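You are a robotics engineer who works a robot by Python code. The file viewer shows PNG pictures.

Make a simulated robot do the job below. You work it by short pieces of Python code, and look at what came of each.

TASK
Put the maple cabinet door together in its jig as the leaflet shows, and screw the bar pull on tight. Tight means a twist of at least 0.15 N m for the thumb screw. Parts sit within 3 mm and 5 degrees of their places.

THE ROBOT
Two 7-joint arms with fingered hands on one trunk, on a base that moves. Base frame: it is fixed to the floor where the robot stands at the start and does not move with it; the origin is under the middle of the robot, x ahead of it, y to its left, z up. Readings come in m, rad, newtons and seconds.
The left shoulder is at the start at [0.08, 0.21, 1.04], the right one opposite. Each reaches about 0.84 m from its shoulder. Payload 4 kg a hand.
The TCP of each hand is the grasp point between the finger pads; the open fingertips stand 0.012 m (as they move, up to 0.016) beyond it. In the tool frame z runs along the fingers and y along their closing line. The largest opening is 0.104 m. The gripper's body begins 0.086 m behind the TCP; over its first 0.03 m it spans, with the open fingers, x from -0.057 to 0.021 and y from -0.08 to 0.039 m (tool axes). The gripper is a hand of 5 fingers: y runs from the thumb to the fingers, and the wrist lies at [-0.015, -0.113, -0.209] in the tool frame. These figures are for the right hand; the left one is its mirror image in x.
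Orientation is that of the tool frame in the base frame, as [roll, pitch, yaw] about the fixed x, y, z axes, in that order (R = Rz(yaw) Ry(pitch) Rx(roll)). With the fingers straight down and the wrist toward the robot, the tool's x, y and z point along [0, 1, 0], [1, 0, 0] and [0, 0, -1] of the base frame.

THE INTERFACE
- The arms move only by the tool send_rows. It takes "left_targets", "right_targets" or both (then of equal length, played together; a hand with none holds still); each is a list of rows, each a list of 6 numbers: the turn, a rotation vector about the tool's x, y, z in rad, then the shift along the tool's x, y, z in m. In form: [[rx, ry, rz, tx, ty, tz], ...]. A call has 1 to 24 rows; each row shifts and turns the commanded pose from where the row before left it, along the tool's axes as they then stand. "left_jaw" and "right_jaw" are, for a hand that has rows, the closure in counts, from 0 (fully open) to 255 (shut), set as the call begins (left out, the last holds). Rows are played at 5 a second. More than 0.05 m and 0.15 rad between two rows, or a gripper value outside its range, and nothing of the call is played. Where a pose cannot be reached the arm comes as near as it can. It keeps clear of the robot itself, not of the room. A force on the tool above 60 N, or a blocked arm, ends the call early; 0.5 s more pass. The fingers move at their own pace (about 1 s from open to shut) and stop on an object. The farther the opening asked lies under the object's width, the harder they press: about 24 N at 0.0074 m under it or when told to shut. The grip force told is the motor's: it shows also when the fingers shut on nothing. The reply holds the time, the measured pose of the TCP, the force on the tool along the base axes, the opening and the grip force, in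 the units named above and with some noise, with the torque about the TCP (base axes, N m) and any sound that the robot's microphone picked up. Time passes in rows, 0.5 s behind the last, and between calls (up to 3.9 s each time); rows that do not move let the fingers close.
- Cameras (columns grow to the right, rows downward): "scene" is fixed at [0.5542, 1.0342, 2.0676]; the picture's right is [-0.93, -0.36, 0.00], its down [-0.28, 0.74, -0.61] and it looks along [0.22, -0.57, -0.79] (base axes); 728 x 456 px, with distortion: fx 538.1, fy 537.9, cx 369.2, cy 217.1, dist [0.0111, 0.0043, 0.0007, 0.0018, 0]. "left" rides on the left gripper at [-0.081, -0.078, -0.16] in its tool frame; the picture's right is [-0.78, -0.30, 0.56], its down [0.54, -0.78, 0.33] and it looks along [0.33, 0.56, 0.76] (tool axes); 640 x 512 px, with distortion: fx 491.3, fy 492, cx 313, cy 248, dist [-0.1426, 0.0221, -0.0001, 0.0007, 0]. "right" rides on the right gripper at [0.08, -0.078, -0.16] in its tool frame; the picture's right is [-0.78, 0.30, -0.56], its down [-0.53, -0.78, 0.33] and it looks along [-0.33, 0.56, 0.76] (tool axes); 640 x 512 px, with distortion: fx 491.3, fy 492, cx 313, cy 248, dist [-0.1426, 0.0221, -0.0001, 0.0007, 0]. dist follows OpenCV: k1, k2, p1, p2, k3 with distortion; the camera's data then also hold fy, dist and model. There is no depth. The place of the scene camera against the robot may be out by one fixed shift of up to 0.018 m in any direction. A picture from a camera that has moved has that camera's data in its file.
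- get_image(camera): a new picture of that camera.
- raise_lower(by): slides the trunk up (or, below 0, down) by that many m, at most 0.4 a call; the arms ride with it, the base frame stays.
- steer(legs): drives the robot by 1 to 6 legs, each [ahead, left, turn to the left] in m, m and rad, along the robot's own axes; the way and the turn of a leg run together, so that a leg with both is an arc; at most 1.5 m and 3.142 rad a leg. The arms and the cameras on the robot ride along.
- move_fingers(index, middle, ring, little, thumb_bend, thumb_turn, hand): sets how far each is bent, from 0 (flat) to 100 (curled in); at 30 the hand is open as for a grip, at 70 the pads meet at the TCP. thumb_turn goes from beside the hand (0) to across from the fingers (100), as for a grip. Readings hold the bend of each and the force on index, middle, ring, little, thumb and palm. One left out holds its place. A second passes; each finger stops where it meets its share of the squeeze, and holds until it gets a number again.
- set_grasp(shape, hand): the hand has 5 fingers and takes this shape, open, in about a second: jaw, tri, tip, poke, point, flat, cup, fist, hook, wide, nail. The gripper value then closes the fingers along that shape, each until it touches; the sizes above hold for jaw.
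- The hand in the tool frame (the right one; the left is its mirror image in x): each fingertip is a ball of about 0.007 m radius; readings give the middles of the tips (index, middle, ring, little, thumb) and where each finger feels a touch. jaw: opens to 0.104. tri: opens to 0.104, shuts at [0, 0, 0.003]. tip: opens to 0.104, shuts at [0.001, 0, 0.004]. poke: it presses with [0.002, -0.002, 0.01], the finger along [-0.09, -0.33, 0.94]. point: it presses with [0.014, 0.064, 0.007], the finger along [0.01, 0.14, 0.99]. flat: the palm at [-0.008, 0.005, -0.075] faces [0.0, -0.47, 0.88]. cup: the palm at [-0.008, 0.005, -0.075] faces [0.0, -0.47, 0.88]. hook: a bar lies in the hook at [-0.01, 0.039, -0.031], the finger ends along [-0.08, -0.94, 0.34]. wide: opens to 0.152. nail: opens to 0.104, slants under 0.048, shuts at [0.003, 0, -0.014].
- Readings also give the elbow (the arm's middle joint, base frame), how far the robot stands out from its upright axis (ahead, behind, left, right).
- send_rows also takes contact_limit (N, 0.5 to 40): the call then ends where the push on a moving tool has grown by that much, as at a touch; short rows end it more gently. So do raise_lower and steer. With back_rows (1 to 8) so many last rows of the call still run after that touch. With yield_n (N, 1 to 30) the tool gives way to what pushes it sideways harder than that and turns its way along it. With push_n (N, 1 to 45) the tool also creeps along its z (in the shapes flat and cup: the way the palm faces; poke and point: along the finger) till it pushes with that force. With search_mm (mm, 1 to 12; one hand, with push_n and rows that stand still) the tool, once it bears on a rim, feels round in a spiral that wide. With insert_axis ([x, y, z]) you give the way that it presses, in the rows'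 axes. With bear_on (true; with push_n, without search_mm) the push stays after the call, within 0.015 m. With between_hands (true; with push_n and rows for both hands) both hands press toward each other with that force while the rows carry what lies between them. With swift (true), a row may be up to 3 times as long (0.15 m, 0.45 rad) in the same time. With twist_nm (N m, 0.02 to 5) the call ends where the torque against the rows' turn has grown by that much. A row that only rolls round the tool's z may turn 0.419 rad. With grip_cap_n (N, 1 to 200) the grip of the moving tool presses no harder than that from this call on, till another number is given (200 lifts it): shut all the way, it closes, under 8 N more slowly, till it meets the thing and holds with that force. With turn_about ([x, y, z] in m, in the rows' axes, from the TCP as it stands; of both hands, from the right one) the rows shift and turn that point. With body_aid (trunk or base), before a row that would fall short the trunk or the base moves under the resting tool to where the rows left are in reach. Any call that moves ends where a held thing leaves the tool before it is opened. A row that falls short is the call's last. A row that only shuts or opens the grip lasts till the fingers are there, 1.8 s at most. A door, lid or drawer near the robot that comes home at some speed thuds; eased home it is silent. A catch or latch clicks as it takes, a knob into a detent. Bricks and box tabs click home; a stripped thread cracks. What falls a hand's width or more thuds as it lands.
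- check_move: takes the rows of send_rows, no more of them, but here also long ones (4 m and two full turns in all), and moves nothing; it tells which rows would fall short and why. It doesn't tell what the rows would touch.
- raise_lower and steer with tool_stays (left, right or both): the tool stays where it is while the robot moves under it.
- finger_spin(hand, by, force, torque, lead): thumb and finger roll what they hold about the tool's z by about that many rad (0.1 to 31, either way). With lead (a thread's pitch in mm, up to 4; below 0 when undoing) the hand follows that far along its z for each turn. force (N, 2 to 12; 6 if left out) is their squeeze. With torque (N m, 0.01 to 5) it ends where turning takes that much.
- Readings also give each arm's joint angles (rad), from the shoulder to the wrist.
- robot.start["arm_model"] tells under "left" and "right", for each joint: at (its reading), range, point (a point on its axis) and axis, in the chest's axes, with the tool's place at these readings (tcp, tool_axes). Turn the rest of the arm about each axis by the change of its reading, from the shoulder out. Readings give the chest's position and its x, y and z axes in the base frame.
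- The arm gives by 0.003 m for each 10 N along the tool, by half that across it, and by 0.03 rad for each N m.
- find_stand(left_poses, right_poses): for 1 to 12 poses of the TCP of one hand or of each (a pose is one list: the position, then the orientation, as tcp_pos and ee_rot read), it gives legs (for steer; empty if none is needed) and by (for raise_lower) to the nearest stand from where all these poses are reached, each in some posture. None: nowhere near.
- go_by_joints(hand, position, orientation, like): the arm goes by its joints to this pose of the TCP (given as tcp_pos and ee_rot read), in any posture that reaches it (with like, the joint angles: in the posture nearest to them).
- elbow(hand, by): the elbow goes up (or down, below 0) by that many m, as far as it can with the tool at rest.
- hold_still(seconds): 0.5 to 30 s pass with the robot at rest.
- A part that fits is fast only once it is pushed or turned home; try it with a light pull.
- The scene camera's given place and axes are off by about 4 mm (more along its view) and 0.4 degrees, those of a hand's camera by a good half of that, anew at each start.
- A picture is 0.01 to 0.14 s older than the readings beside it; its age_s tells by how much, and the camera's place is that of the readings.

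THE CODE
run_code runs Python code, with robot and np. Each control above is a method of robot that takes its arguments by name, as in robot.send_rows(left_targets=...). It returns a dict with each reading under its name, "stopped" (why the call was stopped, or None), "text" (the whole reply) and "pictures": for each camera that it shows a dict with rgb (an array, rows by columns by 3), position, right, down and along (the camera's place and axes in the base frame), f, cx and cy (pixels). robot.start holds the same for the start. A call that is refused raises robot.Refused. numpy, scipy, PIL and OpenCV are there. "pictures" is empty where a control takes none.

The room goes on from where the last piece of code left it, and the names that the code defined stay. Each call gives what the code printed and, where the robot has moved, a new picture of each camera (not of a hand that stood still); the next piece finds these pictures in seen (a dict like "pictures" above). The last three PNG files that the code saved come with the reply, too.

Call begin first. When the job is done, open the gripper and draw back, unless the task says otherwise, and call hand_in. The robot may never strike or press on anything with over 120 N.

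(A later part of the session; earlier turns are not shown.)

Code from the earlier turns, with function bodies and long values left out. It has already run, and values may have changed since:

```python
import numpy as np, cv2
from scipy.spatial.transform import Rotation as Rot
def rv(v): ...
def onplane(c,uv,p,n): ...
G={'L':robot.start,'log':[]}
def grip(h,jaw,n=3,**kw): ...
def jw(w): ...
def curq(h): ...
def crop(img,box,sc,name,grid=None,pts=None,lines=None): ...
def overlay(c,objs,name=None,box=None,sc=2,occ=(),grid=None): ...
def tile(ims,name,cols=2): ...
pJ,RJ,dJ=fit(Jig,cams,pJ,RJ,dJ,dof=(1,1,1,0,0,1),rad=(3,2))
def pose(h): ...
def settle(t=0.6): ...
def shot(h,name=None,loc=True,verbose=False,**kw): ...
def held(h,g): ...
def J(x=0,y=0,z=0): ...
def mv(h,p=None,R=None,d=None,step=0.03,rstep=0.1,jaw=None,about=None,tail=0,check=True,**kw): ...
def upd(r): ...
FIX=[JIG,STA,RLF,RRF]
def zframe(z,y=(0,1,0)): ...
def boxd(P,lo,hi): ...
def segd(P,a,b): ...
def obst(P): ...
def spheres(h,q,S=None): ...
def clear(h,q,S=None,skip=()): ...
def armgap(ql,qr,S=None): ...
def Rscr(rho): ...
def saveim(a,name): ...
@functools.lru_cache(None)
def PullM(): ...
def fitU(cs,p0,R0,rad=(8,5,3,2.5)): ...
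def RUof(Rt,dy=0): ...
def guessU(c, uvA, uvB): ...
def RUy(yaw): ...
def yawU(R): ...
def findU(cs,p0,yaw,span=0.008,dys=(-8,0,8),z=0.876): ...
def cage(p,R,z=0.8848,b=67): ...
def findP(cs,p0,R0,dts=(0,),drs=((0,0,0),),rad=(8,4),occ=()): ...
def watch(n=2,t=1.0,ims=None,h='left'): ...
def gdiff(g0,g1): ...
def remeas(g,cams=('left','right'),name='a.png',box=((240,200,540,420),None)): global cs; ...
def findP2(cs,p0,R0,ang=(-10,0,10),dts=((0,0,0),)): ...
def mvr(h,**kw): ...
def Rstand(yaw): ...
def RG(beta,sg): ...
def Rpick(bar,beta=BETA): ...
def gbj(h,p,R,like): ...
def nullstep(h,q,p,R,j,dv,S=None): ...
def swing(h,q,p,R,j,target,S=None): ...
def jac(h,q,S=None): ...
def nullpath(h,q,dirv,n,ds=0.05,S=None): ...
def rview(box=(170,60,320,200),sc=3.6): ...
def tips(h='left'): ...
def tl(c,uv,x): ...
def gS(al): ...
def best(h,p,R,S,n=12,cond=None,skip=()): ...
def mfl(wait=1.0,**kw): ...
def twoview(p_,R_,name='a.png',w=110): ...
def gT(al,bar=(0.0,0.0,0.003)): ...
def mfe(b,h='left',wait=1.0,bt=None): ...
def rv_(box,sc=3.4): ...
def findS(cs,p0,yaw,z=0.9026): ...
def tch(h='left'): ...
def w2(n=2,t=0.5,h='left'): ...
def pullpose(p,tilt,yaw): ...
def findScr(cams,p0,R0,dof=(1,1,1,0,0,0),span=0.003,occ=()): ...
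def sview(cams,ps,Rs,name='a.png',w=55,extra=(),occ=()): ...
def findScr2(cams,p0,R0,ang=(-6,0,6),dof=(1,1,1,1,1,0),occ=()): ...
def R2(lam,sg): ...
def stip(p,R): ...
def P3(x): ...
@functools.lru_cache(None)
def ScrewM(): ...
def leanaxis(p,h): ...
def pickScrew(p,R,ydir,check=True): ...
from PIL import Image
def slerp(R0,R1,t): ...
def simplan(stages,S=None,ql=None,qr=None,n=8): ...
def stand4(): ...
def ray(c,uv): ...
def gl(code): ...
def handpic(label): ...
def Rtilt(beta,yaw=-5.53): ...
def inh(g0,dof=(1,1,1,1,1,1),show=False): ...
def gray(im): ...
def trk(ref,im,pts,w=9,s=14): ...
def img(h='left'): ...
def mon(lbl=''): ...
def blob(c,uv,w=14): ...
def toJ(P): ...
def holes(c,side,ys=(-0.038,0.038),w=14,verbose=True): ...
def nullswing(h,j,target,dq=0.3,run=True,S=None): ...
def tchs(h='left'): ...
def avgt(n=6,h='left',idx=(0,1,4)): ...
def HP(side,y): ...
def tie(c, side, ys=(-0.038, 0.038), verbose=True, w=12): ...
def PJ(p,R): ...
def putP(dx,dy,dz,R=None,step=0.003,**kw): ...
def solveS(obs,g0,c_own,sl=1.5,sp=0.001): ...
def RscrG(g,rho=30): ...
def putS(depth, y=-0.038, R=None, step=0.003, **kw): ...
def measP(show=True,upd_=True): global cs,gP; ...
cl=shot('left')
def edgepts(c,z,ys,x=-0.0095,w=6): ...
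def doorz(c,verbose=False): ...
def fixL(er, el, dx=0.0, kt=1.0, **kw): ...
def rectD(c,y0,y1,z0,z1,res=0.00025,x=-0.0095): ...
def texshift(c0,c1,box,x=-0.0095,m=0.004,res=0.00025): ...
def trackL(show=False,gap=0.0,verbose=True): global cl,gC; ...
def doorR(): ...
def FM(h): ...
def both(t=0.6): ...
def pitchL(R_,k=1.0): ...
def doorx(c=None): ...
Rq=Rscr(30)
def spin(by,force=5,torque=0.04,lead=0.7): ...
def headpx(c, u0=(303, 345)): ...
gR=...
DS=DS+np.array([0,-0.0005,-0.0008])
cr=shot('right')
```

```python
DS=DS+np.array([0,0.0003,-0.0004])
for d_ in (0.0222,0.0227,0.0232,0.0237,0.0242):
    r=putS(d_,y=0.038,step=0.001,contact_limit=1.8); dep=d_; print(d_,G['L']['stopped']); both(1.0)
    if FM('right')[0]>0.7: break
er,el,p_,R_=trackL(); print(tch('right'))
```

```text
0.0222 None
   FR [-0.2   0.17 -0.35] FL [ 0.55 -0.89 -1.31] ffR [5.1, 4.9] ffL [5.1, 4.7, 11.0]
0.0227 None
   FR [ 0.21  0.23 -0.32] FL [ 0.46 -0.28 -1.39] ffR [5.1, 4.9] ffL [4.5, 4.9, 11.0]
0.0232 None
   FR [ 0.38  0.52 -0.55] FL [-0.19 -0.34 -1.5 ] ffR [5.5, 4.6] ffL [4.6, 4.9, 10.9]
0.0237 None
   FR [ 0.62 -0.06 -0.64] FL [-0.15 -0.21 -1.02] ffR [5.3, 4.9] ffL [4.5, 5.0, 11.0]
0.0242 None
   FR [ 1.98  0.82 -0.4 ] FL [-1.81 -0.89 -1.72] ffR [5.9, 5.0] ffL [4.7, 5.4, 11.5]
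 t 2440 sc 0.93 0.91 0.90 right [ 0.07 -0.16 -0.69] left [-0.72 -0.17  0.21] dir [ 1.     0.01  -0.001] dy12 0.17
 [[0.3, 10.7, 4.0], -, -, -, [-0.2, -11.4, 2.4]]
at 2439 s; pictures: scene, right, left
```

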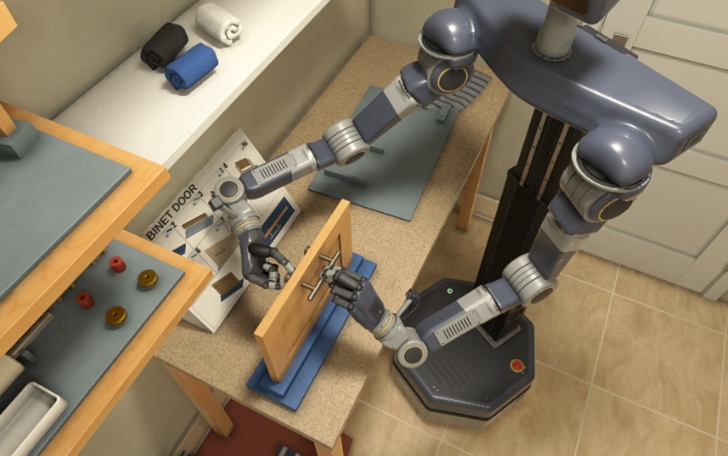

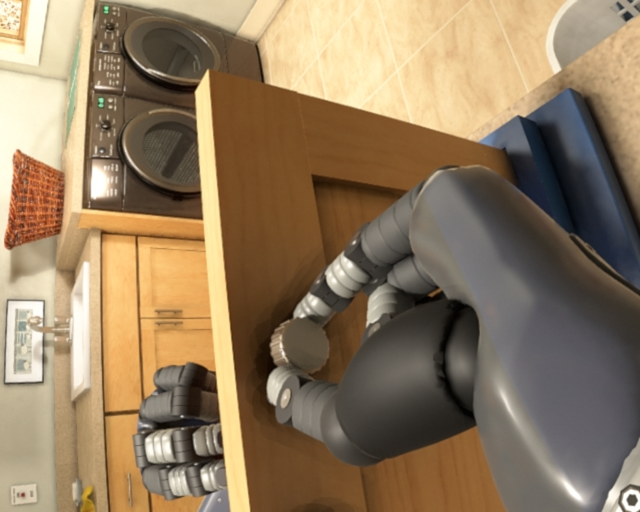

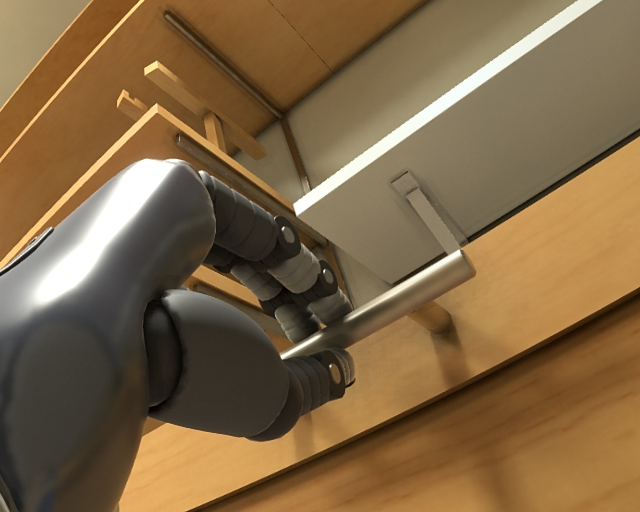

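```python
putS(0.0231,y=0.038,step=0.001); both()
ph,Rh=held('right',gR); print('head J',(toJ(ph)*1000).round(1))
grip('right',jw(0.028),3); both()
mv('right',p=ph-Rq@np.array([0.0003,0.0,0.0046]),R=Rq,step=0.001,rstep=0.02); settle(); both()
cr=shot('right'); print(headpx(cr))
def centre(cr,zt=0.0046):
    pt,Rt=cr['tcp']; hp=headpx(cr)[0]+np.array([0.7,1.2]); Q=onplane(cr,hp,pt+Rt[:,2]*(zt-0.0045),Rt[:,2]); g=Rt.T@(Q-pt); print('head in tool',(g*1000).round(2)); return g
g=centre(cr); overlay(cr,[],name='a.png',box=(235,290,355,410),sc=7); print(tips('right')[[0,4]])
```

```text
FR [ 1.12  0.54 -2.03] FL [-1.43 -0.32 -1.53] ffR [6.1, 4.7] ffL [4.7, 5.2, 11.4]
head J [ 21.8  39.5 210.9]
   FR [ 0.2  -0.09 -0.18] FL [-0.12 -0.02 -1.22] ffR [0.0, 0.1] ffL [4.7, 5.5, 11.5]
   FR [0.38 0.17 0.21] FL [ 0.35 -0.39 -1.42] ffR [0.0, 0.0] ffL [4.9, 5.2, 11.4]
(array([303.59, 342.52]), np.int64(1919))
head in tool [0.11 0.03 0.1 ]
[[  0.9  21.9   5.1]
 [ -0.2 -22.5   3.2]]
at 2445 s; pictures: scene, right, a.png
```

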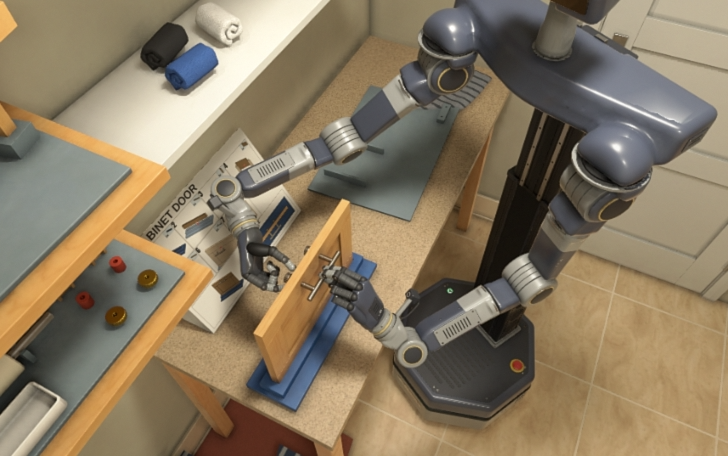

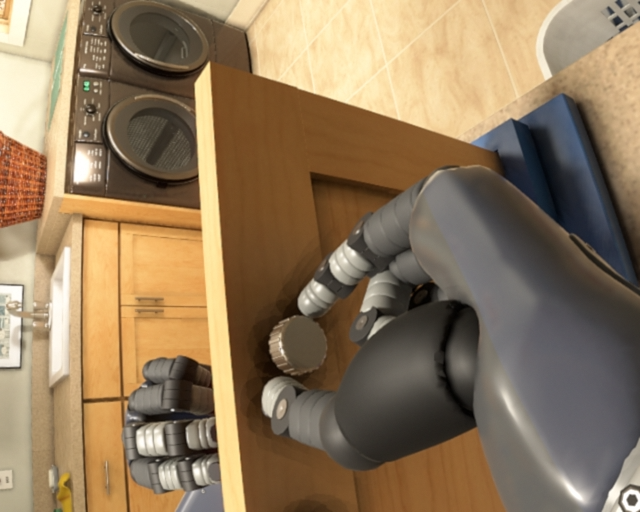

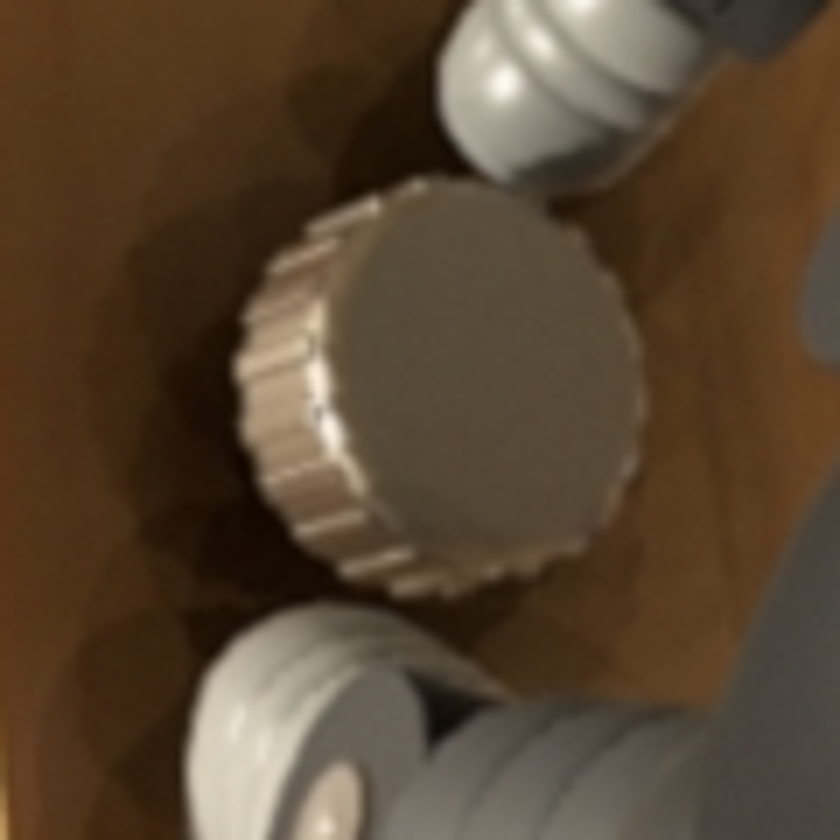

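```python
grip('right',jw(0.026),3); tot2=0; ims=[]
for i in range(5):
    r=spin(5.0,torque=0.04,lead=0.7 if i<3 else None); tot2+=r['fingers rolled']; both(); cr=shot('right'); print(headpx(cr),(toJ(pose('right')[0])*1000).round(1)); g=centre(cr,0.005); er,el,p_,R_=trackL(); ims.append(overlay(cr,[],box=(255,300,345,390),sc=4))
    if r['stopped']: break
    if np.hypot(g[0],g[1])>0.0007: mv('right',d=Rq@np.array([g[0],g[1],0])*0.8,step=0.001)
print(tot2); tile(ims,'a.png',cols=5)
```

```text
>> fingers rolled: 5.044 / strokes: 8
SPIN: None
time: 2464.8
fingers rolled: 5.044
strokes: 8
   FR [ 0.01  0.06 -0.25] FL [ 0.17 -0.7  -1.41] ffR [0.0, 0.0] ffL [5.5, 3.9, 10.7]
(array([305.69, 343.78]), np.int64(1849)) [ 26.6  39.8 209.9]
head in tool [-1.16  0.22  0.5 ]
 t 2466 sc 0.93 0.91 0.91 right [-0.15 -0.31 -0.8 ] left [-0.5  -0.31 -0.8 ] dir [ 1.     0.005 -0.007] dy12 -0.32
  >> fingers rolled: 4.974 / strokes: 7
SPIN: None
time: 2483.0
fingers rolled: 4.974
strokes: 7
   FR [ 0.36  0.05 -0.09] FL [ 0.21 -0.62 -1.5 ] ffR [0.0, 0.0] ffL [6.1, 3.6, 11.0]
(array([303.75, 341.68]), np.int64(1905)) [ 24.3  38.9 209.5]
head in tool [-0.04  0.57  0.5 ]
 t 2484 sc 0.94 0.92 0.91 right [-0.09 -0.2  -0.69] left [-0.56 -0.2  -0.87] dir [ 1.     0.006 -0.005] dy12 -0.12
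  >> fingers rolled: 4.974 / strokes: 7
SPIN: None
time: 2500.4
fingers rolled: 4.974
strokes: 7
   FR [ 0.12 -0.08  0.42] FL [ 0.32 -0.43 -1.5 ] ffR [0.0, 0.0] ffL [5.8, 4.1, 11.3]
(array([302.44, 342.34]), np.int64(1886)) [ 23.7  38.8 209.4]
head in tool [0.42 0.03 0.5 ]
 t 2501 sc 0.94 0.91 0.91 right [-0.1  -0.23 -0.9 ] left [-0.56 -0.24 -1.07] dir [ 1.     0.006 -0.009] dy12 -0.37
  >> fingers rolled: 3.84 / strokes: 5 / stopped: the twist at the wrist rose to the torque asked for
SPIN: the twist at the wrist rose to the torque asked for
time: 2514.1
fingers rolled: 3.84
strokes: 5
stopped: the twist at the wrist rose to the torque asked for
   FR [0.01 0.1  0.05] FL [-0.07  0.1  -1.02] ffR [0.0, 0.0] ffL [6.0, 4.2, 11.4]
(array([300.45, 341.34]), np.int64(1847)) [ 23.7  38.9 209.3]
head in tool [ 1.39 -0.04  0.5 ]
 t 2515 sc 0.93 0.91 0.91 right [-0.1  -0.12 -0.91] left [-0.55 -0.12 -0.69] dir [ 1.     0.006 -0.006] dy12 0.16
18.832
at 2515 s; pictures: scene, a.png
```

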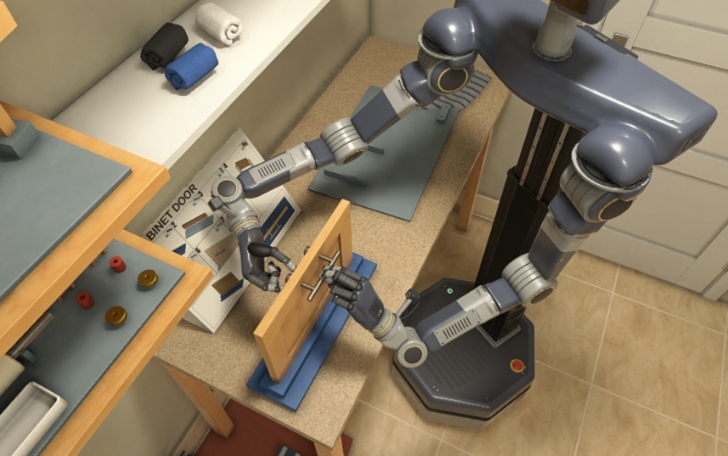

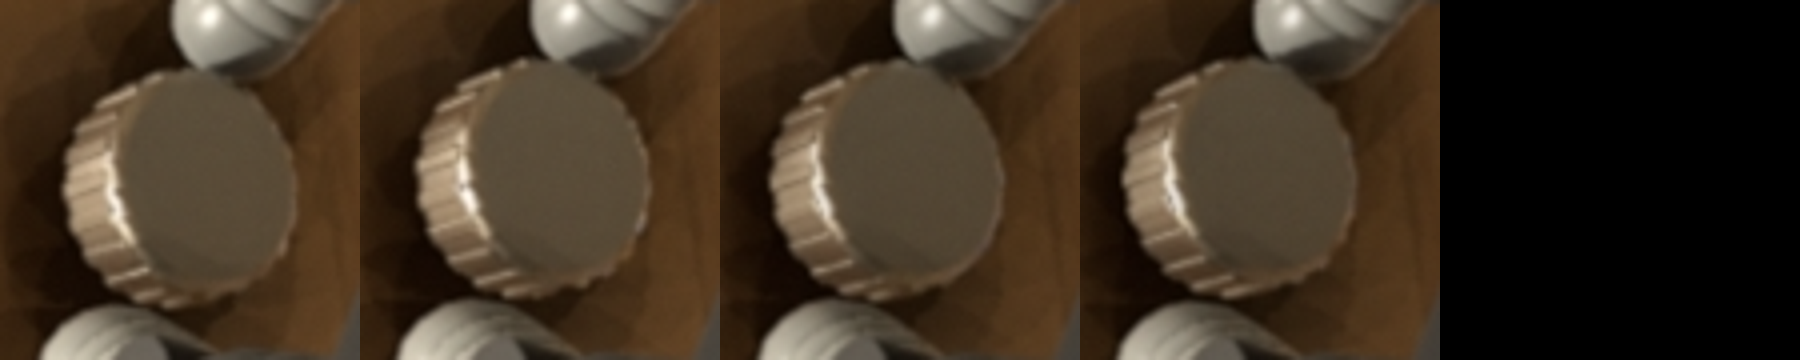

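```python
def recentre(n=3,zt=0.0045):
    for i in range(n):
        settle(); cr=shot('right'); g=centre(cr,zt)
        if np.hypot(g[0],g[1])<0.0004: break
        mv('right',d=pose('right')[1]@np.array([g[0],g[1],0])*0.7,step=0.001)
    return cr
grip('right',jw(0.030),3); mv('right',d=RJ[:,0]*0.0005,step=0.001); cr=recentre()
grip('right',255,4,grip_cap_n=6); avgt(3,'right',(0,4)); both(); c0=shot('right'); print(headpx(c0))
def TQ(h='right',n=8):
    T=[]
    for i in range(n): upd(robot.hold_still(seconds=0.5)); T.append(G['L'][h+'_torque'])
    return (np.mean(T,0)@RJ).round(3)
print('torque J',TQ())
grip('right',jw(0.026),3); c0=shot('right')
r=spin(3.0,force=10,torque=0.10,lead=None); both(); c1=shot('right'); er,el,p_,R_=trackL(); centre(c1)
tile([overlay(c0,[],box=(255,300,345,390),sc=8),overlay(c1,[],box=(255,300,345,390),sc=8)],'a.png')
```

```text
head in tool [ 1.64 -0.42  0.  ]
head in tool [ 0.13 -0.52 -0.  ]
head in tool [ 0.12 -0.55 -0.  ]
touch [[1.3, 11.3, 3.5], [0.9, -11.0, 3.1]] tips [[1.4, 15.7, 3.8], [0.8, -16.7, 3.4]] dz [-0.3 -0.3] ff [6.4, 4.9] F [-0.34  0.49  0.02]
   FR [-0.13  0.34 -0.11] FL [ 0.39 -0.23 -1.64] ffR [6.4, 4.9] ffL [5.8, 4.1, 11.4]
(array([304.01, 342.4 ]), np.int64(1810))
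torque J [-0.016 -0.014  0.   ]
  >> fingers rolled: 1.326 / strokes: 2 / stopped: the twist at the wrist rose to the torque asked for
SPIN: the twist at the wrist rose to the torque asked for
time: 2548.4
fingers rolled: 1.326
strokes: 2
stopped: the twist at the wrist rose to the torque asked for
   FR [-0.14  0.09  0.31] FL [-0.19  0.12 -1.84] ffR [0.0, 0.0] ffL [6.5, 3.7, 11.7]
 t 2549 sc 0.94 0.90 0.90 right [-0.29 -0.24 -1.04] left [-0.35 -0.25 -0.71] dir [ 1.     0.001 -0.015] dy12 -0.39
head in tool [-3.41 -2.69  0.1 ]
at 2549 s; pictures: scene, right, a.png
```

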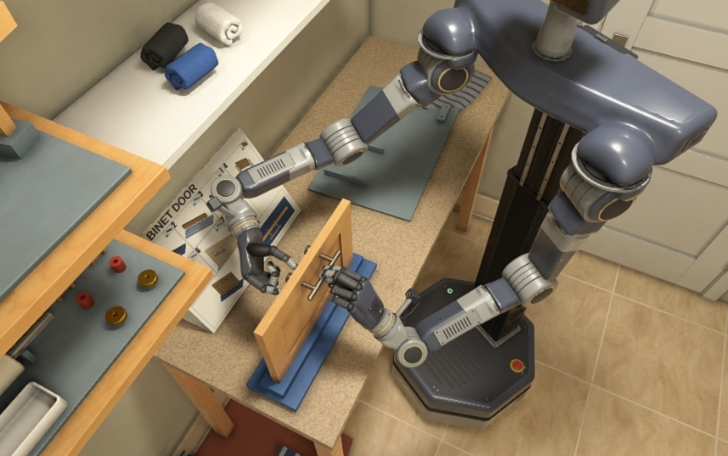

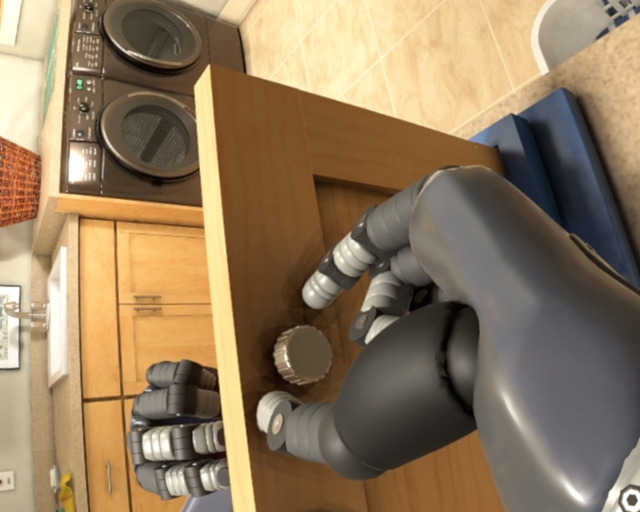

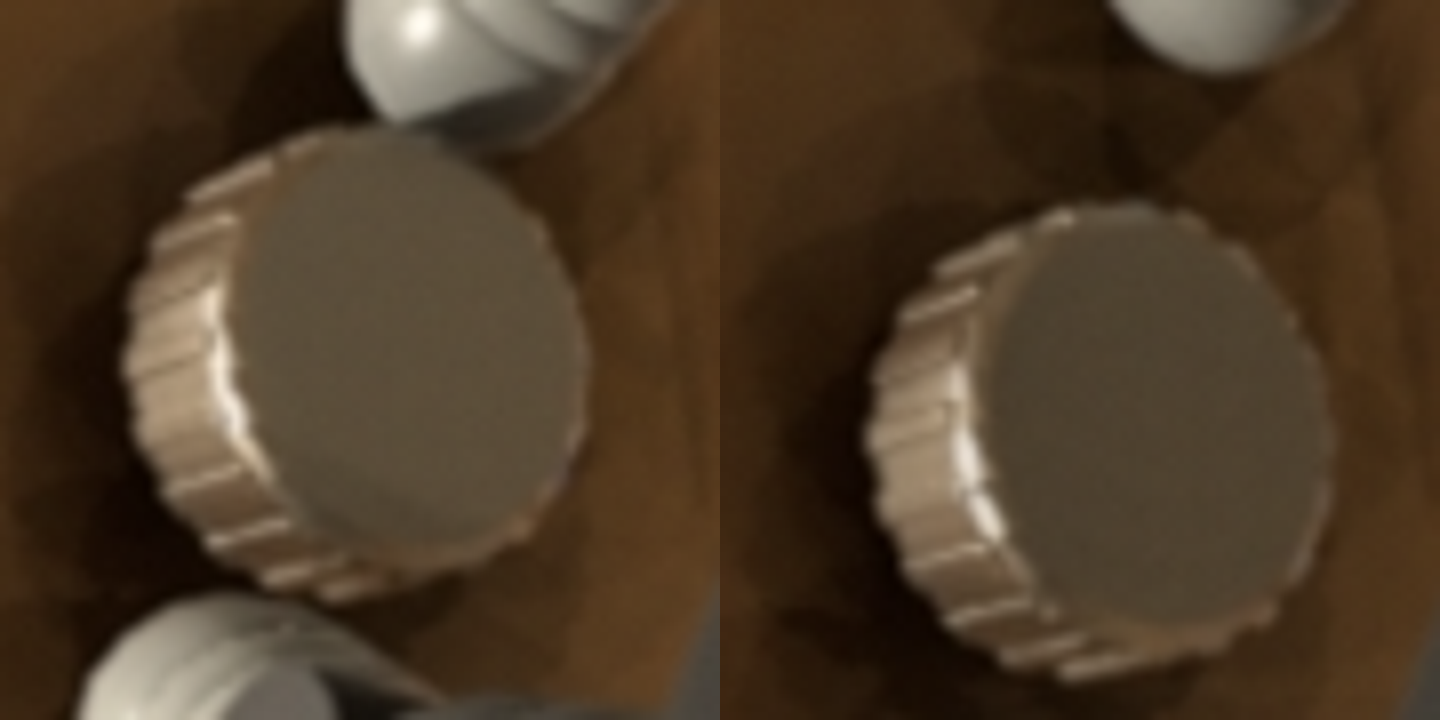

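```python
print('\n'.join(l for l in r['text'].split('\n') if l.startswith('right') or l.startswith('chest')))
p,R=pose('right'); print((toJ(p)*1000).round(1),np.degrees(Rot.from_matrix(R@Rq.T).as_rotvec()@RJ).round(2))
print((toJ(c0['read'][0])*1000).round(1),(toJ(c1['read'][0])*1000).round(1))
print('left',(toJ(pose('left')[0])*1000).round(1),doorz(cl,True))
overlay(cl,FIX,name='a.png',box=(0,0,640,512),sc=2)
```

```text
right_tcp_pos: [0.914, 0.5531, 1.1177]
right_ee_rot: [-1.575, -1.026, 1.484]
right_ft_force: [-0.3, -0.5, 0.5]
right_torque: [-0.04, 0.02, -0.02]
right_opening: 0.0387
right_grasp_force: 0.0
right_shape: tip
right_bend: [55.0, 93.0, 95.0, 96.0, 55.0, 100.0]
right_finger forces: [0.1, 0.1, 0.0, 0.1, 0.1, 0.1]
right_fingertips: [[-0.0002, 0.0255, 0.0038], [-0.0075, -0.0036, -0.0473], [-0.0254, -0.0068, -0.0549], [-0.036, -0.0073, -0.0619], [0.0003, -0.0283, 0.0028]]
right_joint angles: [0.38, 0.927, -0.545, 0.686, 1.681, -1.548, 0.421]
right_elbow: [0.9333, 0.1825, 1.1578]
chest position: [0.5197, 0.1234, 1.3515]
chest axes: [[0.5718, 0.8204, -0.003], [-0.8204, 0.5718, 0.0005], [0.0021, 0.0022, 1.0]]
[ 24.8  42.1 213.6] [-1.3  -0.07  0.05]
[ 24.7  38.1 211.1] [ 23.9  40.1 211.7]
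  edges top 235.95 bottom 183.88 slope 0.0033 0.02
left [-43.7   0.2 212. ] (np.float64(0.23594786221442832), np.float64(0.18388000198213256), np.float64(0.003276388637232885))
at 2549 s; pictures: a.png
```

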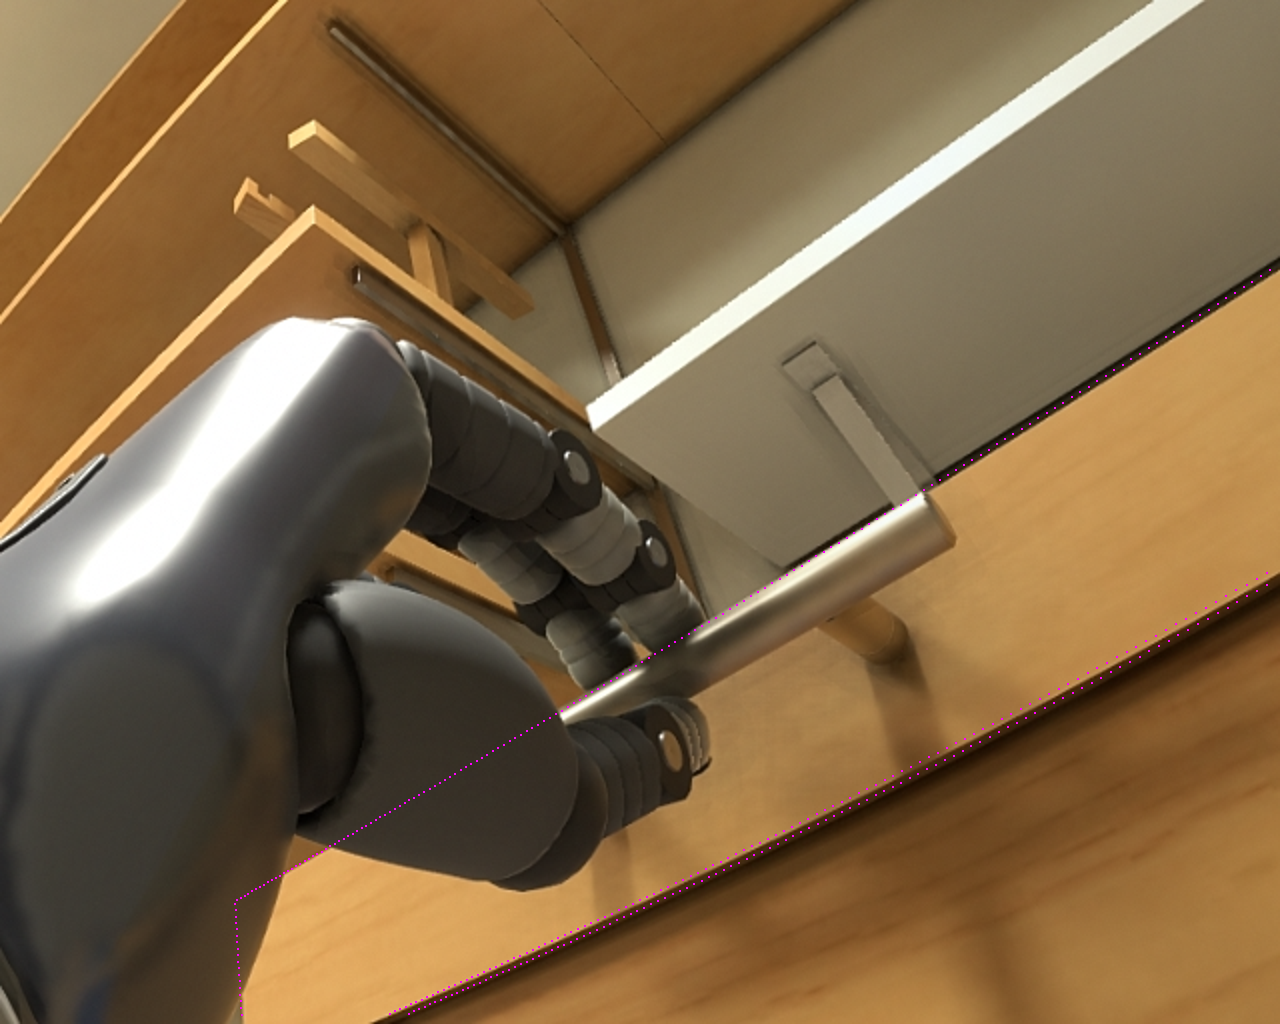

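```python
mv('right',p=J(0.0252,0.0390,0.2105),R=Rq,step=0.001,rstep=0.02); grip('right',jw(0.030),3); cr=recentre(4)
T0=TQ(n=12); print('zero',T0,(toJ(pose('right')[0])*1000).round(1))
grip('right',255,4,grip_cap_n=6); avgt(2,'right',(0,4)); both()
grip('right',255,4,grip_cap_n=12); both()
grip('right',255,4,grip_cap_n=20); avgt(2,'right',(0,4)); both(); print('T',TQ(n=4)-T0)
c0=shot('right'); overlay(c0,[],name='a.png',box=(235,290,355,410),sc=7)
```

```text
head in tool [ 0.52 -2.06 -0.  ]
head in tool [0.85 0.25 0.  ]
head in tool [-0.54  0.53 -0.  ]
head in tool [-0.47  0.92 -0.  ]
zero [-0.007  0.001 -0.005] [ 24.8  37.  210.4]
touch [[-0.2, 10.8, 4.1], [0.1, -10.6, 2.2]] tips [[-0.1, 15.8, 4.8], [-0.3, -16.6, 2.5]] dz [-0.7 -0.3] ff [5.7, 4.7] F [ 0.3   0.76 -0.01]
   FR [-0.44  0.85 -0.04] FL [-0.1  -0.21 -1.57] ffR [5.7, 4.5] ffL [6.2, 3.9, 11.6]
   FR [-0.38  0.19  0.19] FL [ 0.13 -0.13 -1.25] ffR [11.2, 10.1] ffL [6.2, 3.7, 11.5]
touch [[0.8, 11.8, 4.0], [0.0, -11.0, 1.8]] tips [[1.3, 15.1, 4.5], [0.7, -16.2, 1.1]] dz [-0.5  0.8] ff [18.1, 17.7] F [-0.48 -0.64  0.08]
   FR [-0.1  -0.72 -0.37] FL [ 0.3   0.6  -1.37] ffR [18.1, 17.7] ffL [5.9, 4.0, 11.0]
T [-0.034 -0.018  0.008]
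at 2572 s; pictures: scene, right, a.png
```

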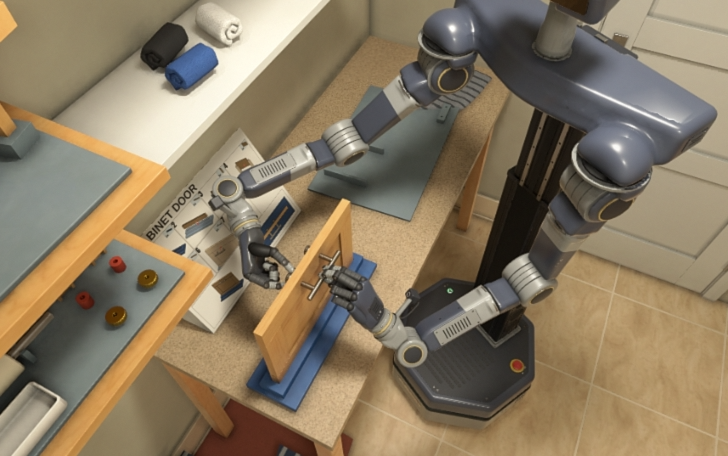

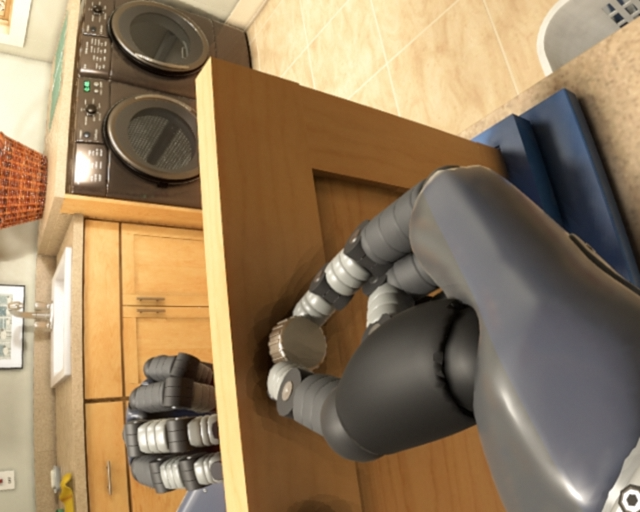

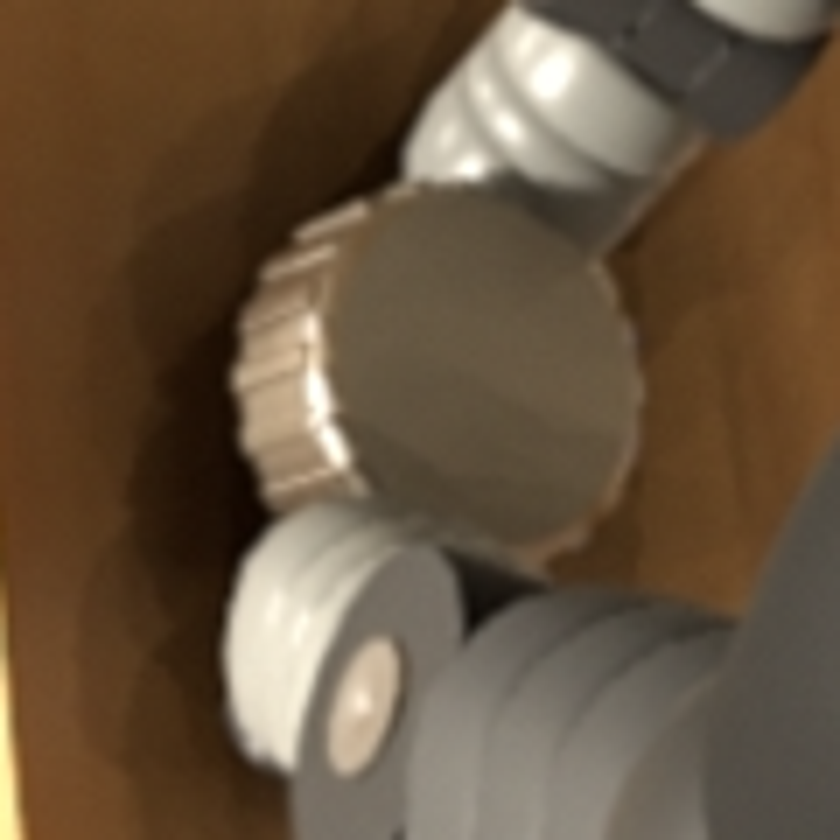

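```python
def wturn(n,da=0.04,goal=0.20,ims=None):
    ang=0
    for i in range(n):
        p,R=pose('right'); mv('right',p=p,R=R@rv(np.array([0,0,da])),rstep=0.02); ang+=da
        T=TQ(n=4)-T0; L=G['L']; snd=[l for l in L['text'].split('\n') if l.startswith('heard')]
        print('ang %.2f'%ang,'T',T,'F',FM('right'),'FL',FM('left'),'ff',[L['right_finger forces'][k] for k in (0,4)],'tipx',tips('right')[[0,4],0],snd)
        if ims is not None: ims.append(overlay(shot('right'),[],box=(255,300,345,390),sc=4))
        if T[0]>goal or np.linalg.norm(FM('right'))>3.5 or L['right_finger forces'][0]<5: break
    return ang
ims=[overlay(c0,[],box=(255,300,345,390),sc=4)]
ang=wturn(9,ims=ims); tile(ims,'a.png',cols=5)
```

```text
ang 0.04 T [ 0.03  -0.031 -0.01 ] F [-1.55  0.06 -0.19] FL [ 1.29  0.07 -1.17] ff [19.0, 18.6] tipx [1.3 1.2] []
ang 0.08 T [ 0.041 -0.015 -0.015] F [-1.15 -0.01 -0.1 ] FL [ 1.1   0.22 -1.48] ff [18.4, 17.7] tipx [1.3 1.7] []
ang 0.12 T [0.097 0.03  0.017] F [-0.35 -0.35  0.06] FL [ 0.06  0.43 -1.65] ff [17.7, 18.1] tipx [-0.1 -0.1] []
ang 0.16 T [0.118 0.015 0.033] F [ 0.08 -1.11 -0.01] FL [ 0.01  0.72 -1.56] ff [17.8, 18.6] tipx [ 0.9 -0.1] []
ang 0.20 T [0.141 0.019 0.005] F [-0.75 -2.27  1.59] FL [ 1.    1.78 -1.16] ff [17.0, 19.5] tipx [0.9 2. ] []
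ang 0.24 T [ 0.13   0.001 -0.013] F [-1.62 -0.02 -0.06] FL [ 1.34  0.54 -1.61] ff [18.1, 18.2] tipx [0.9 2. ] []
ang 0.28 T [ 0.146 -0.013 -0.003] F [-0.63 -1.39 -0.32] FL [ 0.26  0.84 -0.98] ff [17.8, 18.7] tipx [0.9 2. ] []
ang 0.32 T [ 0.154 -0.012 -0.03 ] F [-1.16  0.83 -0.11] FL [ 0.72 -0.29 -1.07] ff [19.7, 17.7] tipx [0.7 2. ] []
ang 0.36 T [ 0.096 -0.06  -0.007] F [-1.93 -0.22 -0.04] FL [ 2.08  0.24 -1.22] ff [19.3, 17.3] tipx [2.2 1.9] []
at 2598 s; pictures: scene, right, a.png
```

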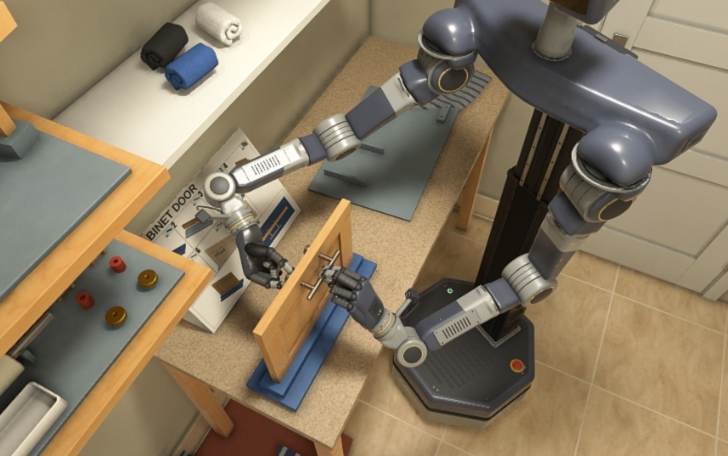

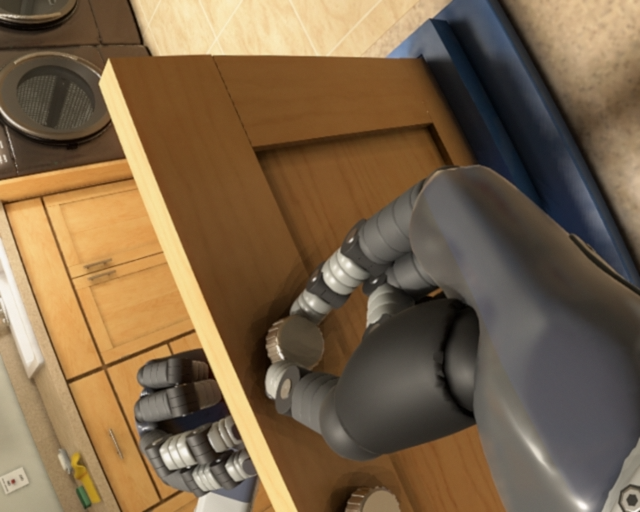

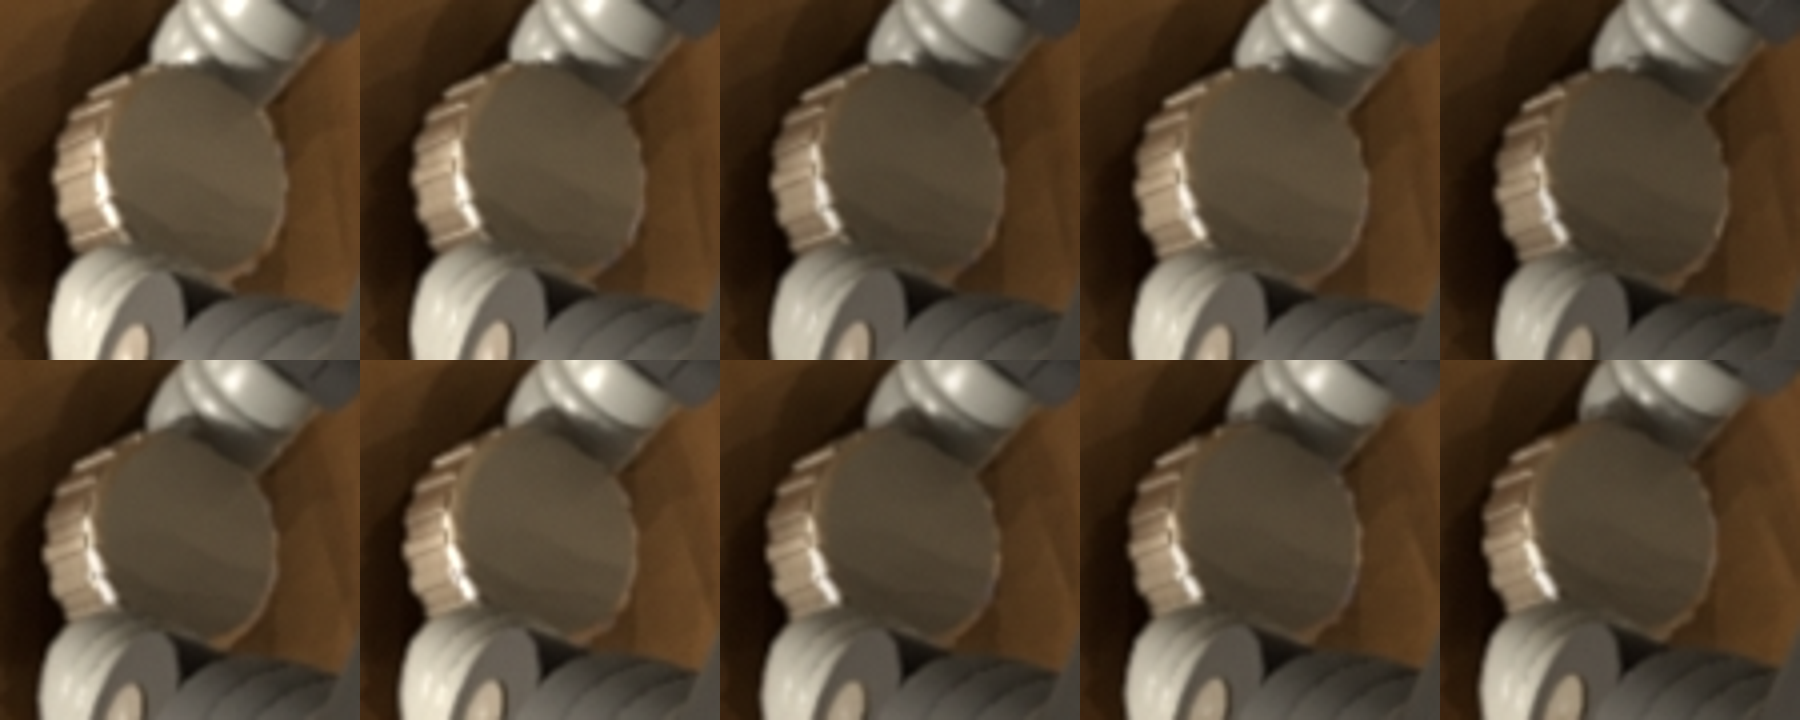

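```python
def regrip(rho=42,cap=20):
    grip('right',255,2,grip_cap_n=8); grip('right',jw(0.032),3); both()
    p,R=pose('right'); mv('right',p=p,R=Rscr(rho),rstep=0.05); print(curq('right').round(2),clear('right',curq('right')))
    cr=recentre(4)
    grip('right',jw(0.026),2); grip('right',255,4,grip_cap_n=6); both()
    F=np.array(G['L']['right_mean force']); 
    grip('right',255,4,grip_cap_n=12); grip('right',255,4,grip_cap_n=cap); avgt(2,'right',(0,4)); both()
    return shot('right')
p,R=pose('right'); print('rho check',np.degrees(Rot.from_matrix(Rscr(30).T@R).as_rotvec()).round(1),np.degrees(Rot.from_matrix(Rscr(30).T@Rscr(42)).as_rotvec()).round(1))
c0=regrip(42); ims=[overlay(c0,[],box=(255,300,345,390),sc=4)]
ang=wturn(11,da=0.05,goal=0.205,ims=ims); tile(ims,'a.png',cols=6)
```

```text
rho check [-0.1 -0.1 20.3] [ 0.  0. 12.]
   FR [ 0.25 -0.05 -0.04] FL [-0.29 -0.29 -0.71] ffR [0.0, 0.0] ffL [6.0, 4.0, 10.9]
[ 0.39  0.97 -0.61  0.69  1.65 -1.59  0.61] (0.028, 'door', 13)
head in tool [-0.37 -0.43 -0.  ]
head in tool [-0.28  1.29  0.  ]
head in tool [ 0.07  0.22 -0.  ]
   FR [-0.49 -0.36  0.34] FL [ 0.01 -0.32 -0.64] ffR [5.1, 5.5] ffL [6.3, 3.5, 10.7]
touch [[1.2, 11.0, 3.8], [-0.8, -10.5, 3.0]] tips [[1.5, 15.2, 3.8], [-0.1, -15.4, 2.8]] dz [-0.   0.1] ff [21.2, 17.5] F [-0.15  4.1   4.38]
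   FR [-0.73  4.6   4.11] FL [ 1.   -2.55 -0.42] ffR [20.8, 17.4] ffL [6.5, 3.7, 10.5]
ang 0.05 T [ 0.07  0.   -0.02] F [0.48 4.25 3.85] FL [-0.57 -2.83 -0.45] ff [21.0, 18.6] tipx [2.6 2.3] []
at 2615 s; pictures: scene, right
```

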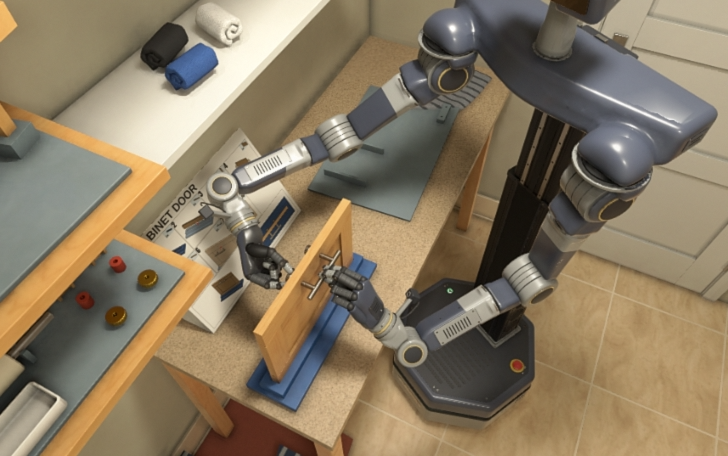

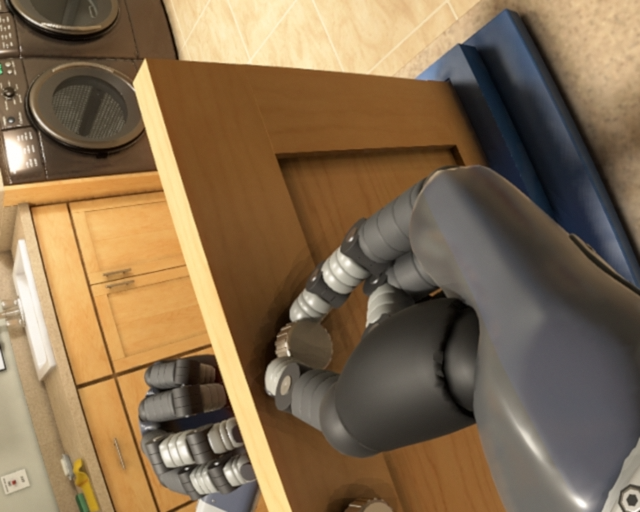

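```python
def Ftool(n=2):
    F=[]
    for i in range(n): upd(robot.hold_still(seconds=0.5)); F.append(G['L']['right_mean force'])
    return pose('right')[1].T@np.mean(F,0)
def release():
    grip('right',255,2,grip_cap_n=8); grip('right',jw(0.032),3)
def hardgrip(cap=20):
    for k in range(4):
        grip('right',jw(0.026),2); grip('right',255,4,grip_cap_n=6); grip('right',255,4,grip_cap_n=12); F=Ftool()
        if abs(F[0])<1.3: grip('right',255,4,grip_cap_n=cap); F=Ftool()
        print('  grip F tool',F.round(2),'tips',tips('right')[[0,4]].tolist(),tch('right'))
        if abs(F[0])<1.3 and G['L']['right_finger forces'][0]>cap*0.7: return True
        release(); mv('right',d=pose('right')[1]@np.array([-np.clip(F[0]*0.00035,-0.001,0.001),np.clip(F[1]*0.0002,-0.0005,0.0005),0]),step=0.001)
    return False
release(); both(); er,el,p_,R_=trackL()
p,R=pose('right'); mv('right',p=p,R=Rscr(15),rstep=0.05); print(curq('right').round(2),clear('right',curq('right')))
cr=recentre(4); ok=hardgrip(); print(ok)
if ok:
    ims=[overlay(shot('right'),[],box=(255,300,345,390),sc=4)]
    ang=wturn(11,da=0.05,goal=0.205,ims=ims); tile(ims,'a.png',cols=6)
```

```text
FR [ 0.11 -0.02  0.09] FL [-0.16 -0.54 -0.84] ffR [0.0, 0.0] ffL [6.5, 4.0, 11.2]
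 t 2619 sc 0.94 0.91 0.90 right [-0.23 -0.37 -0.83] left [-0.42 -0.37 -0.47] dir [ 1.     0.003 -0.006] dy12 -0.62
[ 0.37  0.87 -0.46  0.66  1.76 -1.53  0.12] (0.029, 'door', 13)
head in tool [ 0.67 -0.25  0.  ]
head in tool [0.23 0.06 0.  ]
  grip F tool [-0.06 -0.38  1.05] tips [[0.0, 13.4, 4.0], [-0.5, -15.4, 2.8]]  [[0.2, 11.8, 3.4], -, -, -, [0.0, -11.3, 3.5]]
True
ang 0.05 T [ 0.023 -0.012 -0.023] F [-1.53 -0.62 -0.06] FL [ 1.73  0.64 -0.96] ff [19.5, 19.4] tipx [1.5 0.7] []
ang 0.10 T [ 0.107 -0.021 -0.03 ] F [-1.6  -0.09 -0.28] FL [ 1.32  0.41 -0.92] ff [20.0, 19.6] tipx [3.5 1.7] []
ang 0.15 T [ 0.122 -0.023  0.   ] F [-1.6  -0.83 -0.22] FL [ 1.26  1.19 -1.1 ] ff [17.7, 19.9] tipx [2.3 1.7] []
ang 0.20 T [ 0.129 -0.017  0.005] F [-0.24 -0.95  0.37] FL [-0.2   0.61 -0.5 ] ff [18.4, 19.0] tipx [0.  2.1] []
ang 0.25 T [ 0.066 -0.04  -0.025] F [-0.99 -1.15 -0.18] FL [ 0.18  0.4  -0.75] ff [19.5, 19.6] tipx [0.4 1. ] []
ang 0.30 T [ 0.121 -0.008 -0.04 ] F [-0.96 -0.41  0.27] FL [ 0.95  0.08 -1.66] ff [19.2, 19.0] tipx [0.4 1.4] []
ang 0.35 T [ 0.145 -0.025 -0.03 ] F [-1.01 -0.6   0.24] FL [ 0.92  0.43 -0.37] ff [20.0, 19.9] tipx [ 1.7 -0.2] []
ang 0.40 T [ 0.174 -0.038 -0.025] F [-1.05 -1.33 -0.01] FL [0.54 1.14 0.46] ff [20.6, 20.4] tipx [1.7 1.6] []
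ang 0.45 T [ 0.177 -0.045 -0.003] F [-1.98 -1.67 -0.03] FL [ 1.36  1.18 -0.02] ff [20.3, 20.5] tipx [1.7 1.6] []
ang 0.50 T [ 0.194 -0.038 -0.013] F [-1.83 -3.05 -0.15] FL [1.37 2.43 0.74] ff [19.7, 21.5] tipx [1.7 1.6] []
at 2660 s; pictures: scene
```

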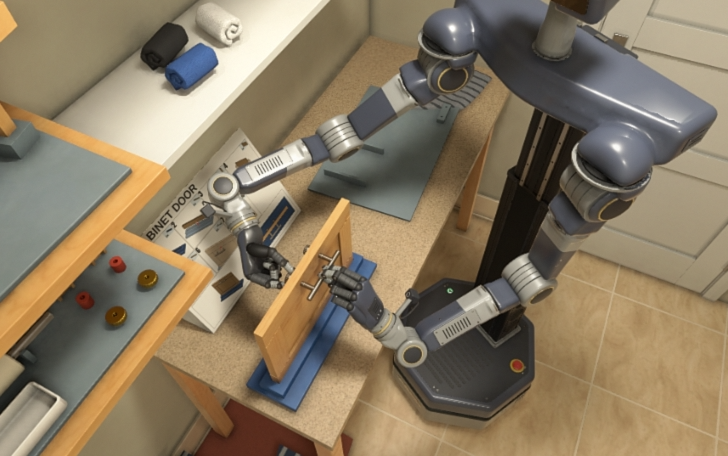

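```python
print('T',TQ(n=6)-T0); c0=shot('right'); er,el,p_,R_=trackL(); print(doorz(cl,True))
release(); both(); both(); c1=shot('right'); er,el,p_,R_=trackL(); print(doorz(cl,True))
tile(ims[:10],'b.png',cols=5)
Image.fromarray(np.hstack([c0['rgb'],c1['rgb']])).save('a.png')
```

```text
T [ 0.188 -0.051 -0.022]
 t 2663 sc 0.93 0.90 0.82 right [-0.04 -0.26 -1.  ] left [-0.61 -0.26 -0.91] dir [1.    0.007 0.017] dy12 0.08
  edges top 237.16 bottom 184.79 slope -0.0000 0.01
(np.float64(0.2371571362016308), np.float64(0.18479061753698028), np.float64(-5.240916423292907e-06))
   FR [ 0.18  0.17 -0.1 ] FL [-0.06 -0.12 -1.72] ffR [0.0, 0.0] ffL [5.5, 4.0, 11.4]
   FR [ 0.01 -0.19 -0.23] FL [ 0.16  0.29 -1.72] ffR [0.0, 0.1] ffL [5.6, 4.0, 11.2]
 t 2667 sc 0.94 0.91 0.88 right [ 0.09 -0.85 -0.72] left [-0.73 -0.85 -0.72] dir [ 1.     0.011 -0.005] dy12 -1.39
  edges top 235.55 bottom 183.74 slope 0.0039 0.02
(np.float64(0.23554864855111604), np.float64(0.18373836081385297), np.float64(0.0038997052603127968))
at 2667 s; pictures: scene, right, b.png, a.png
```

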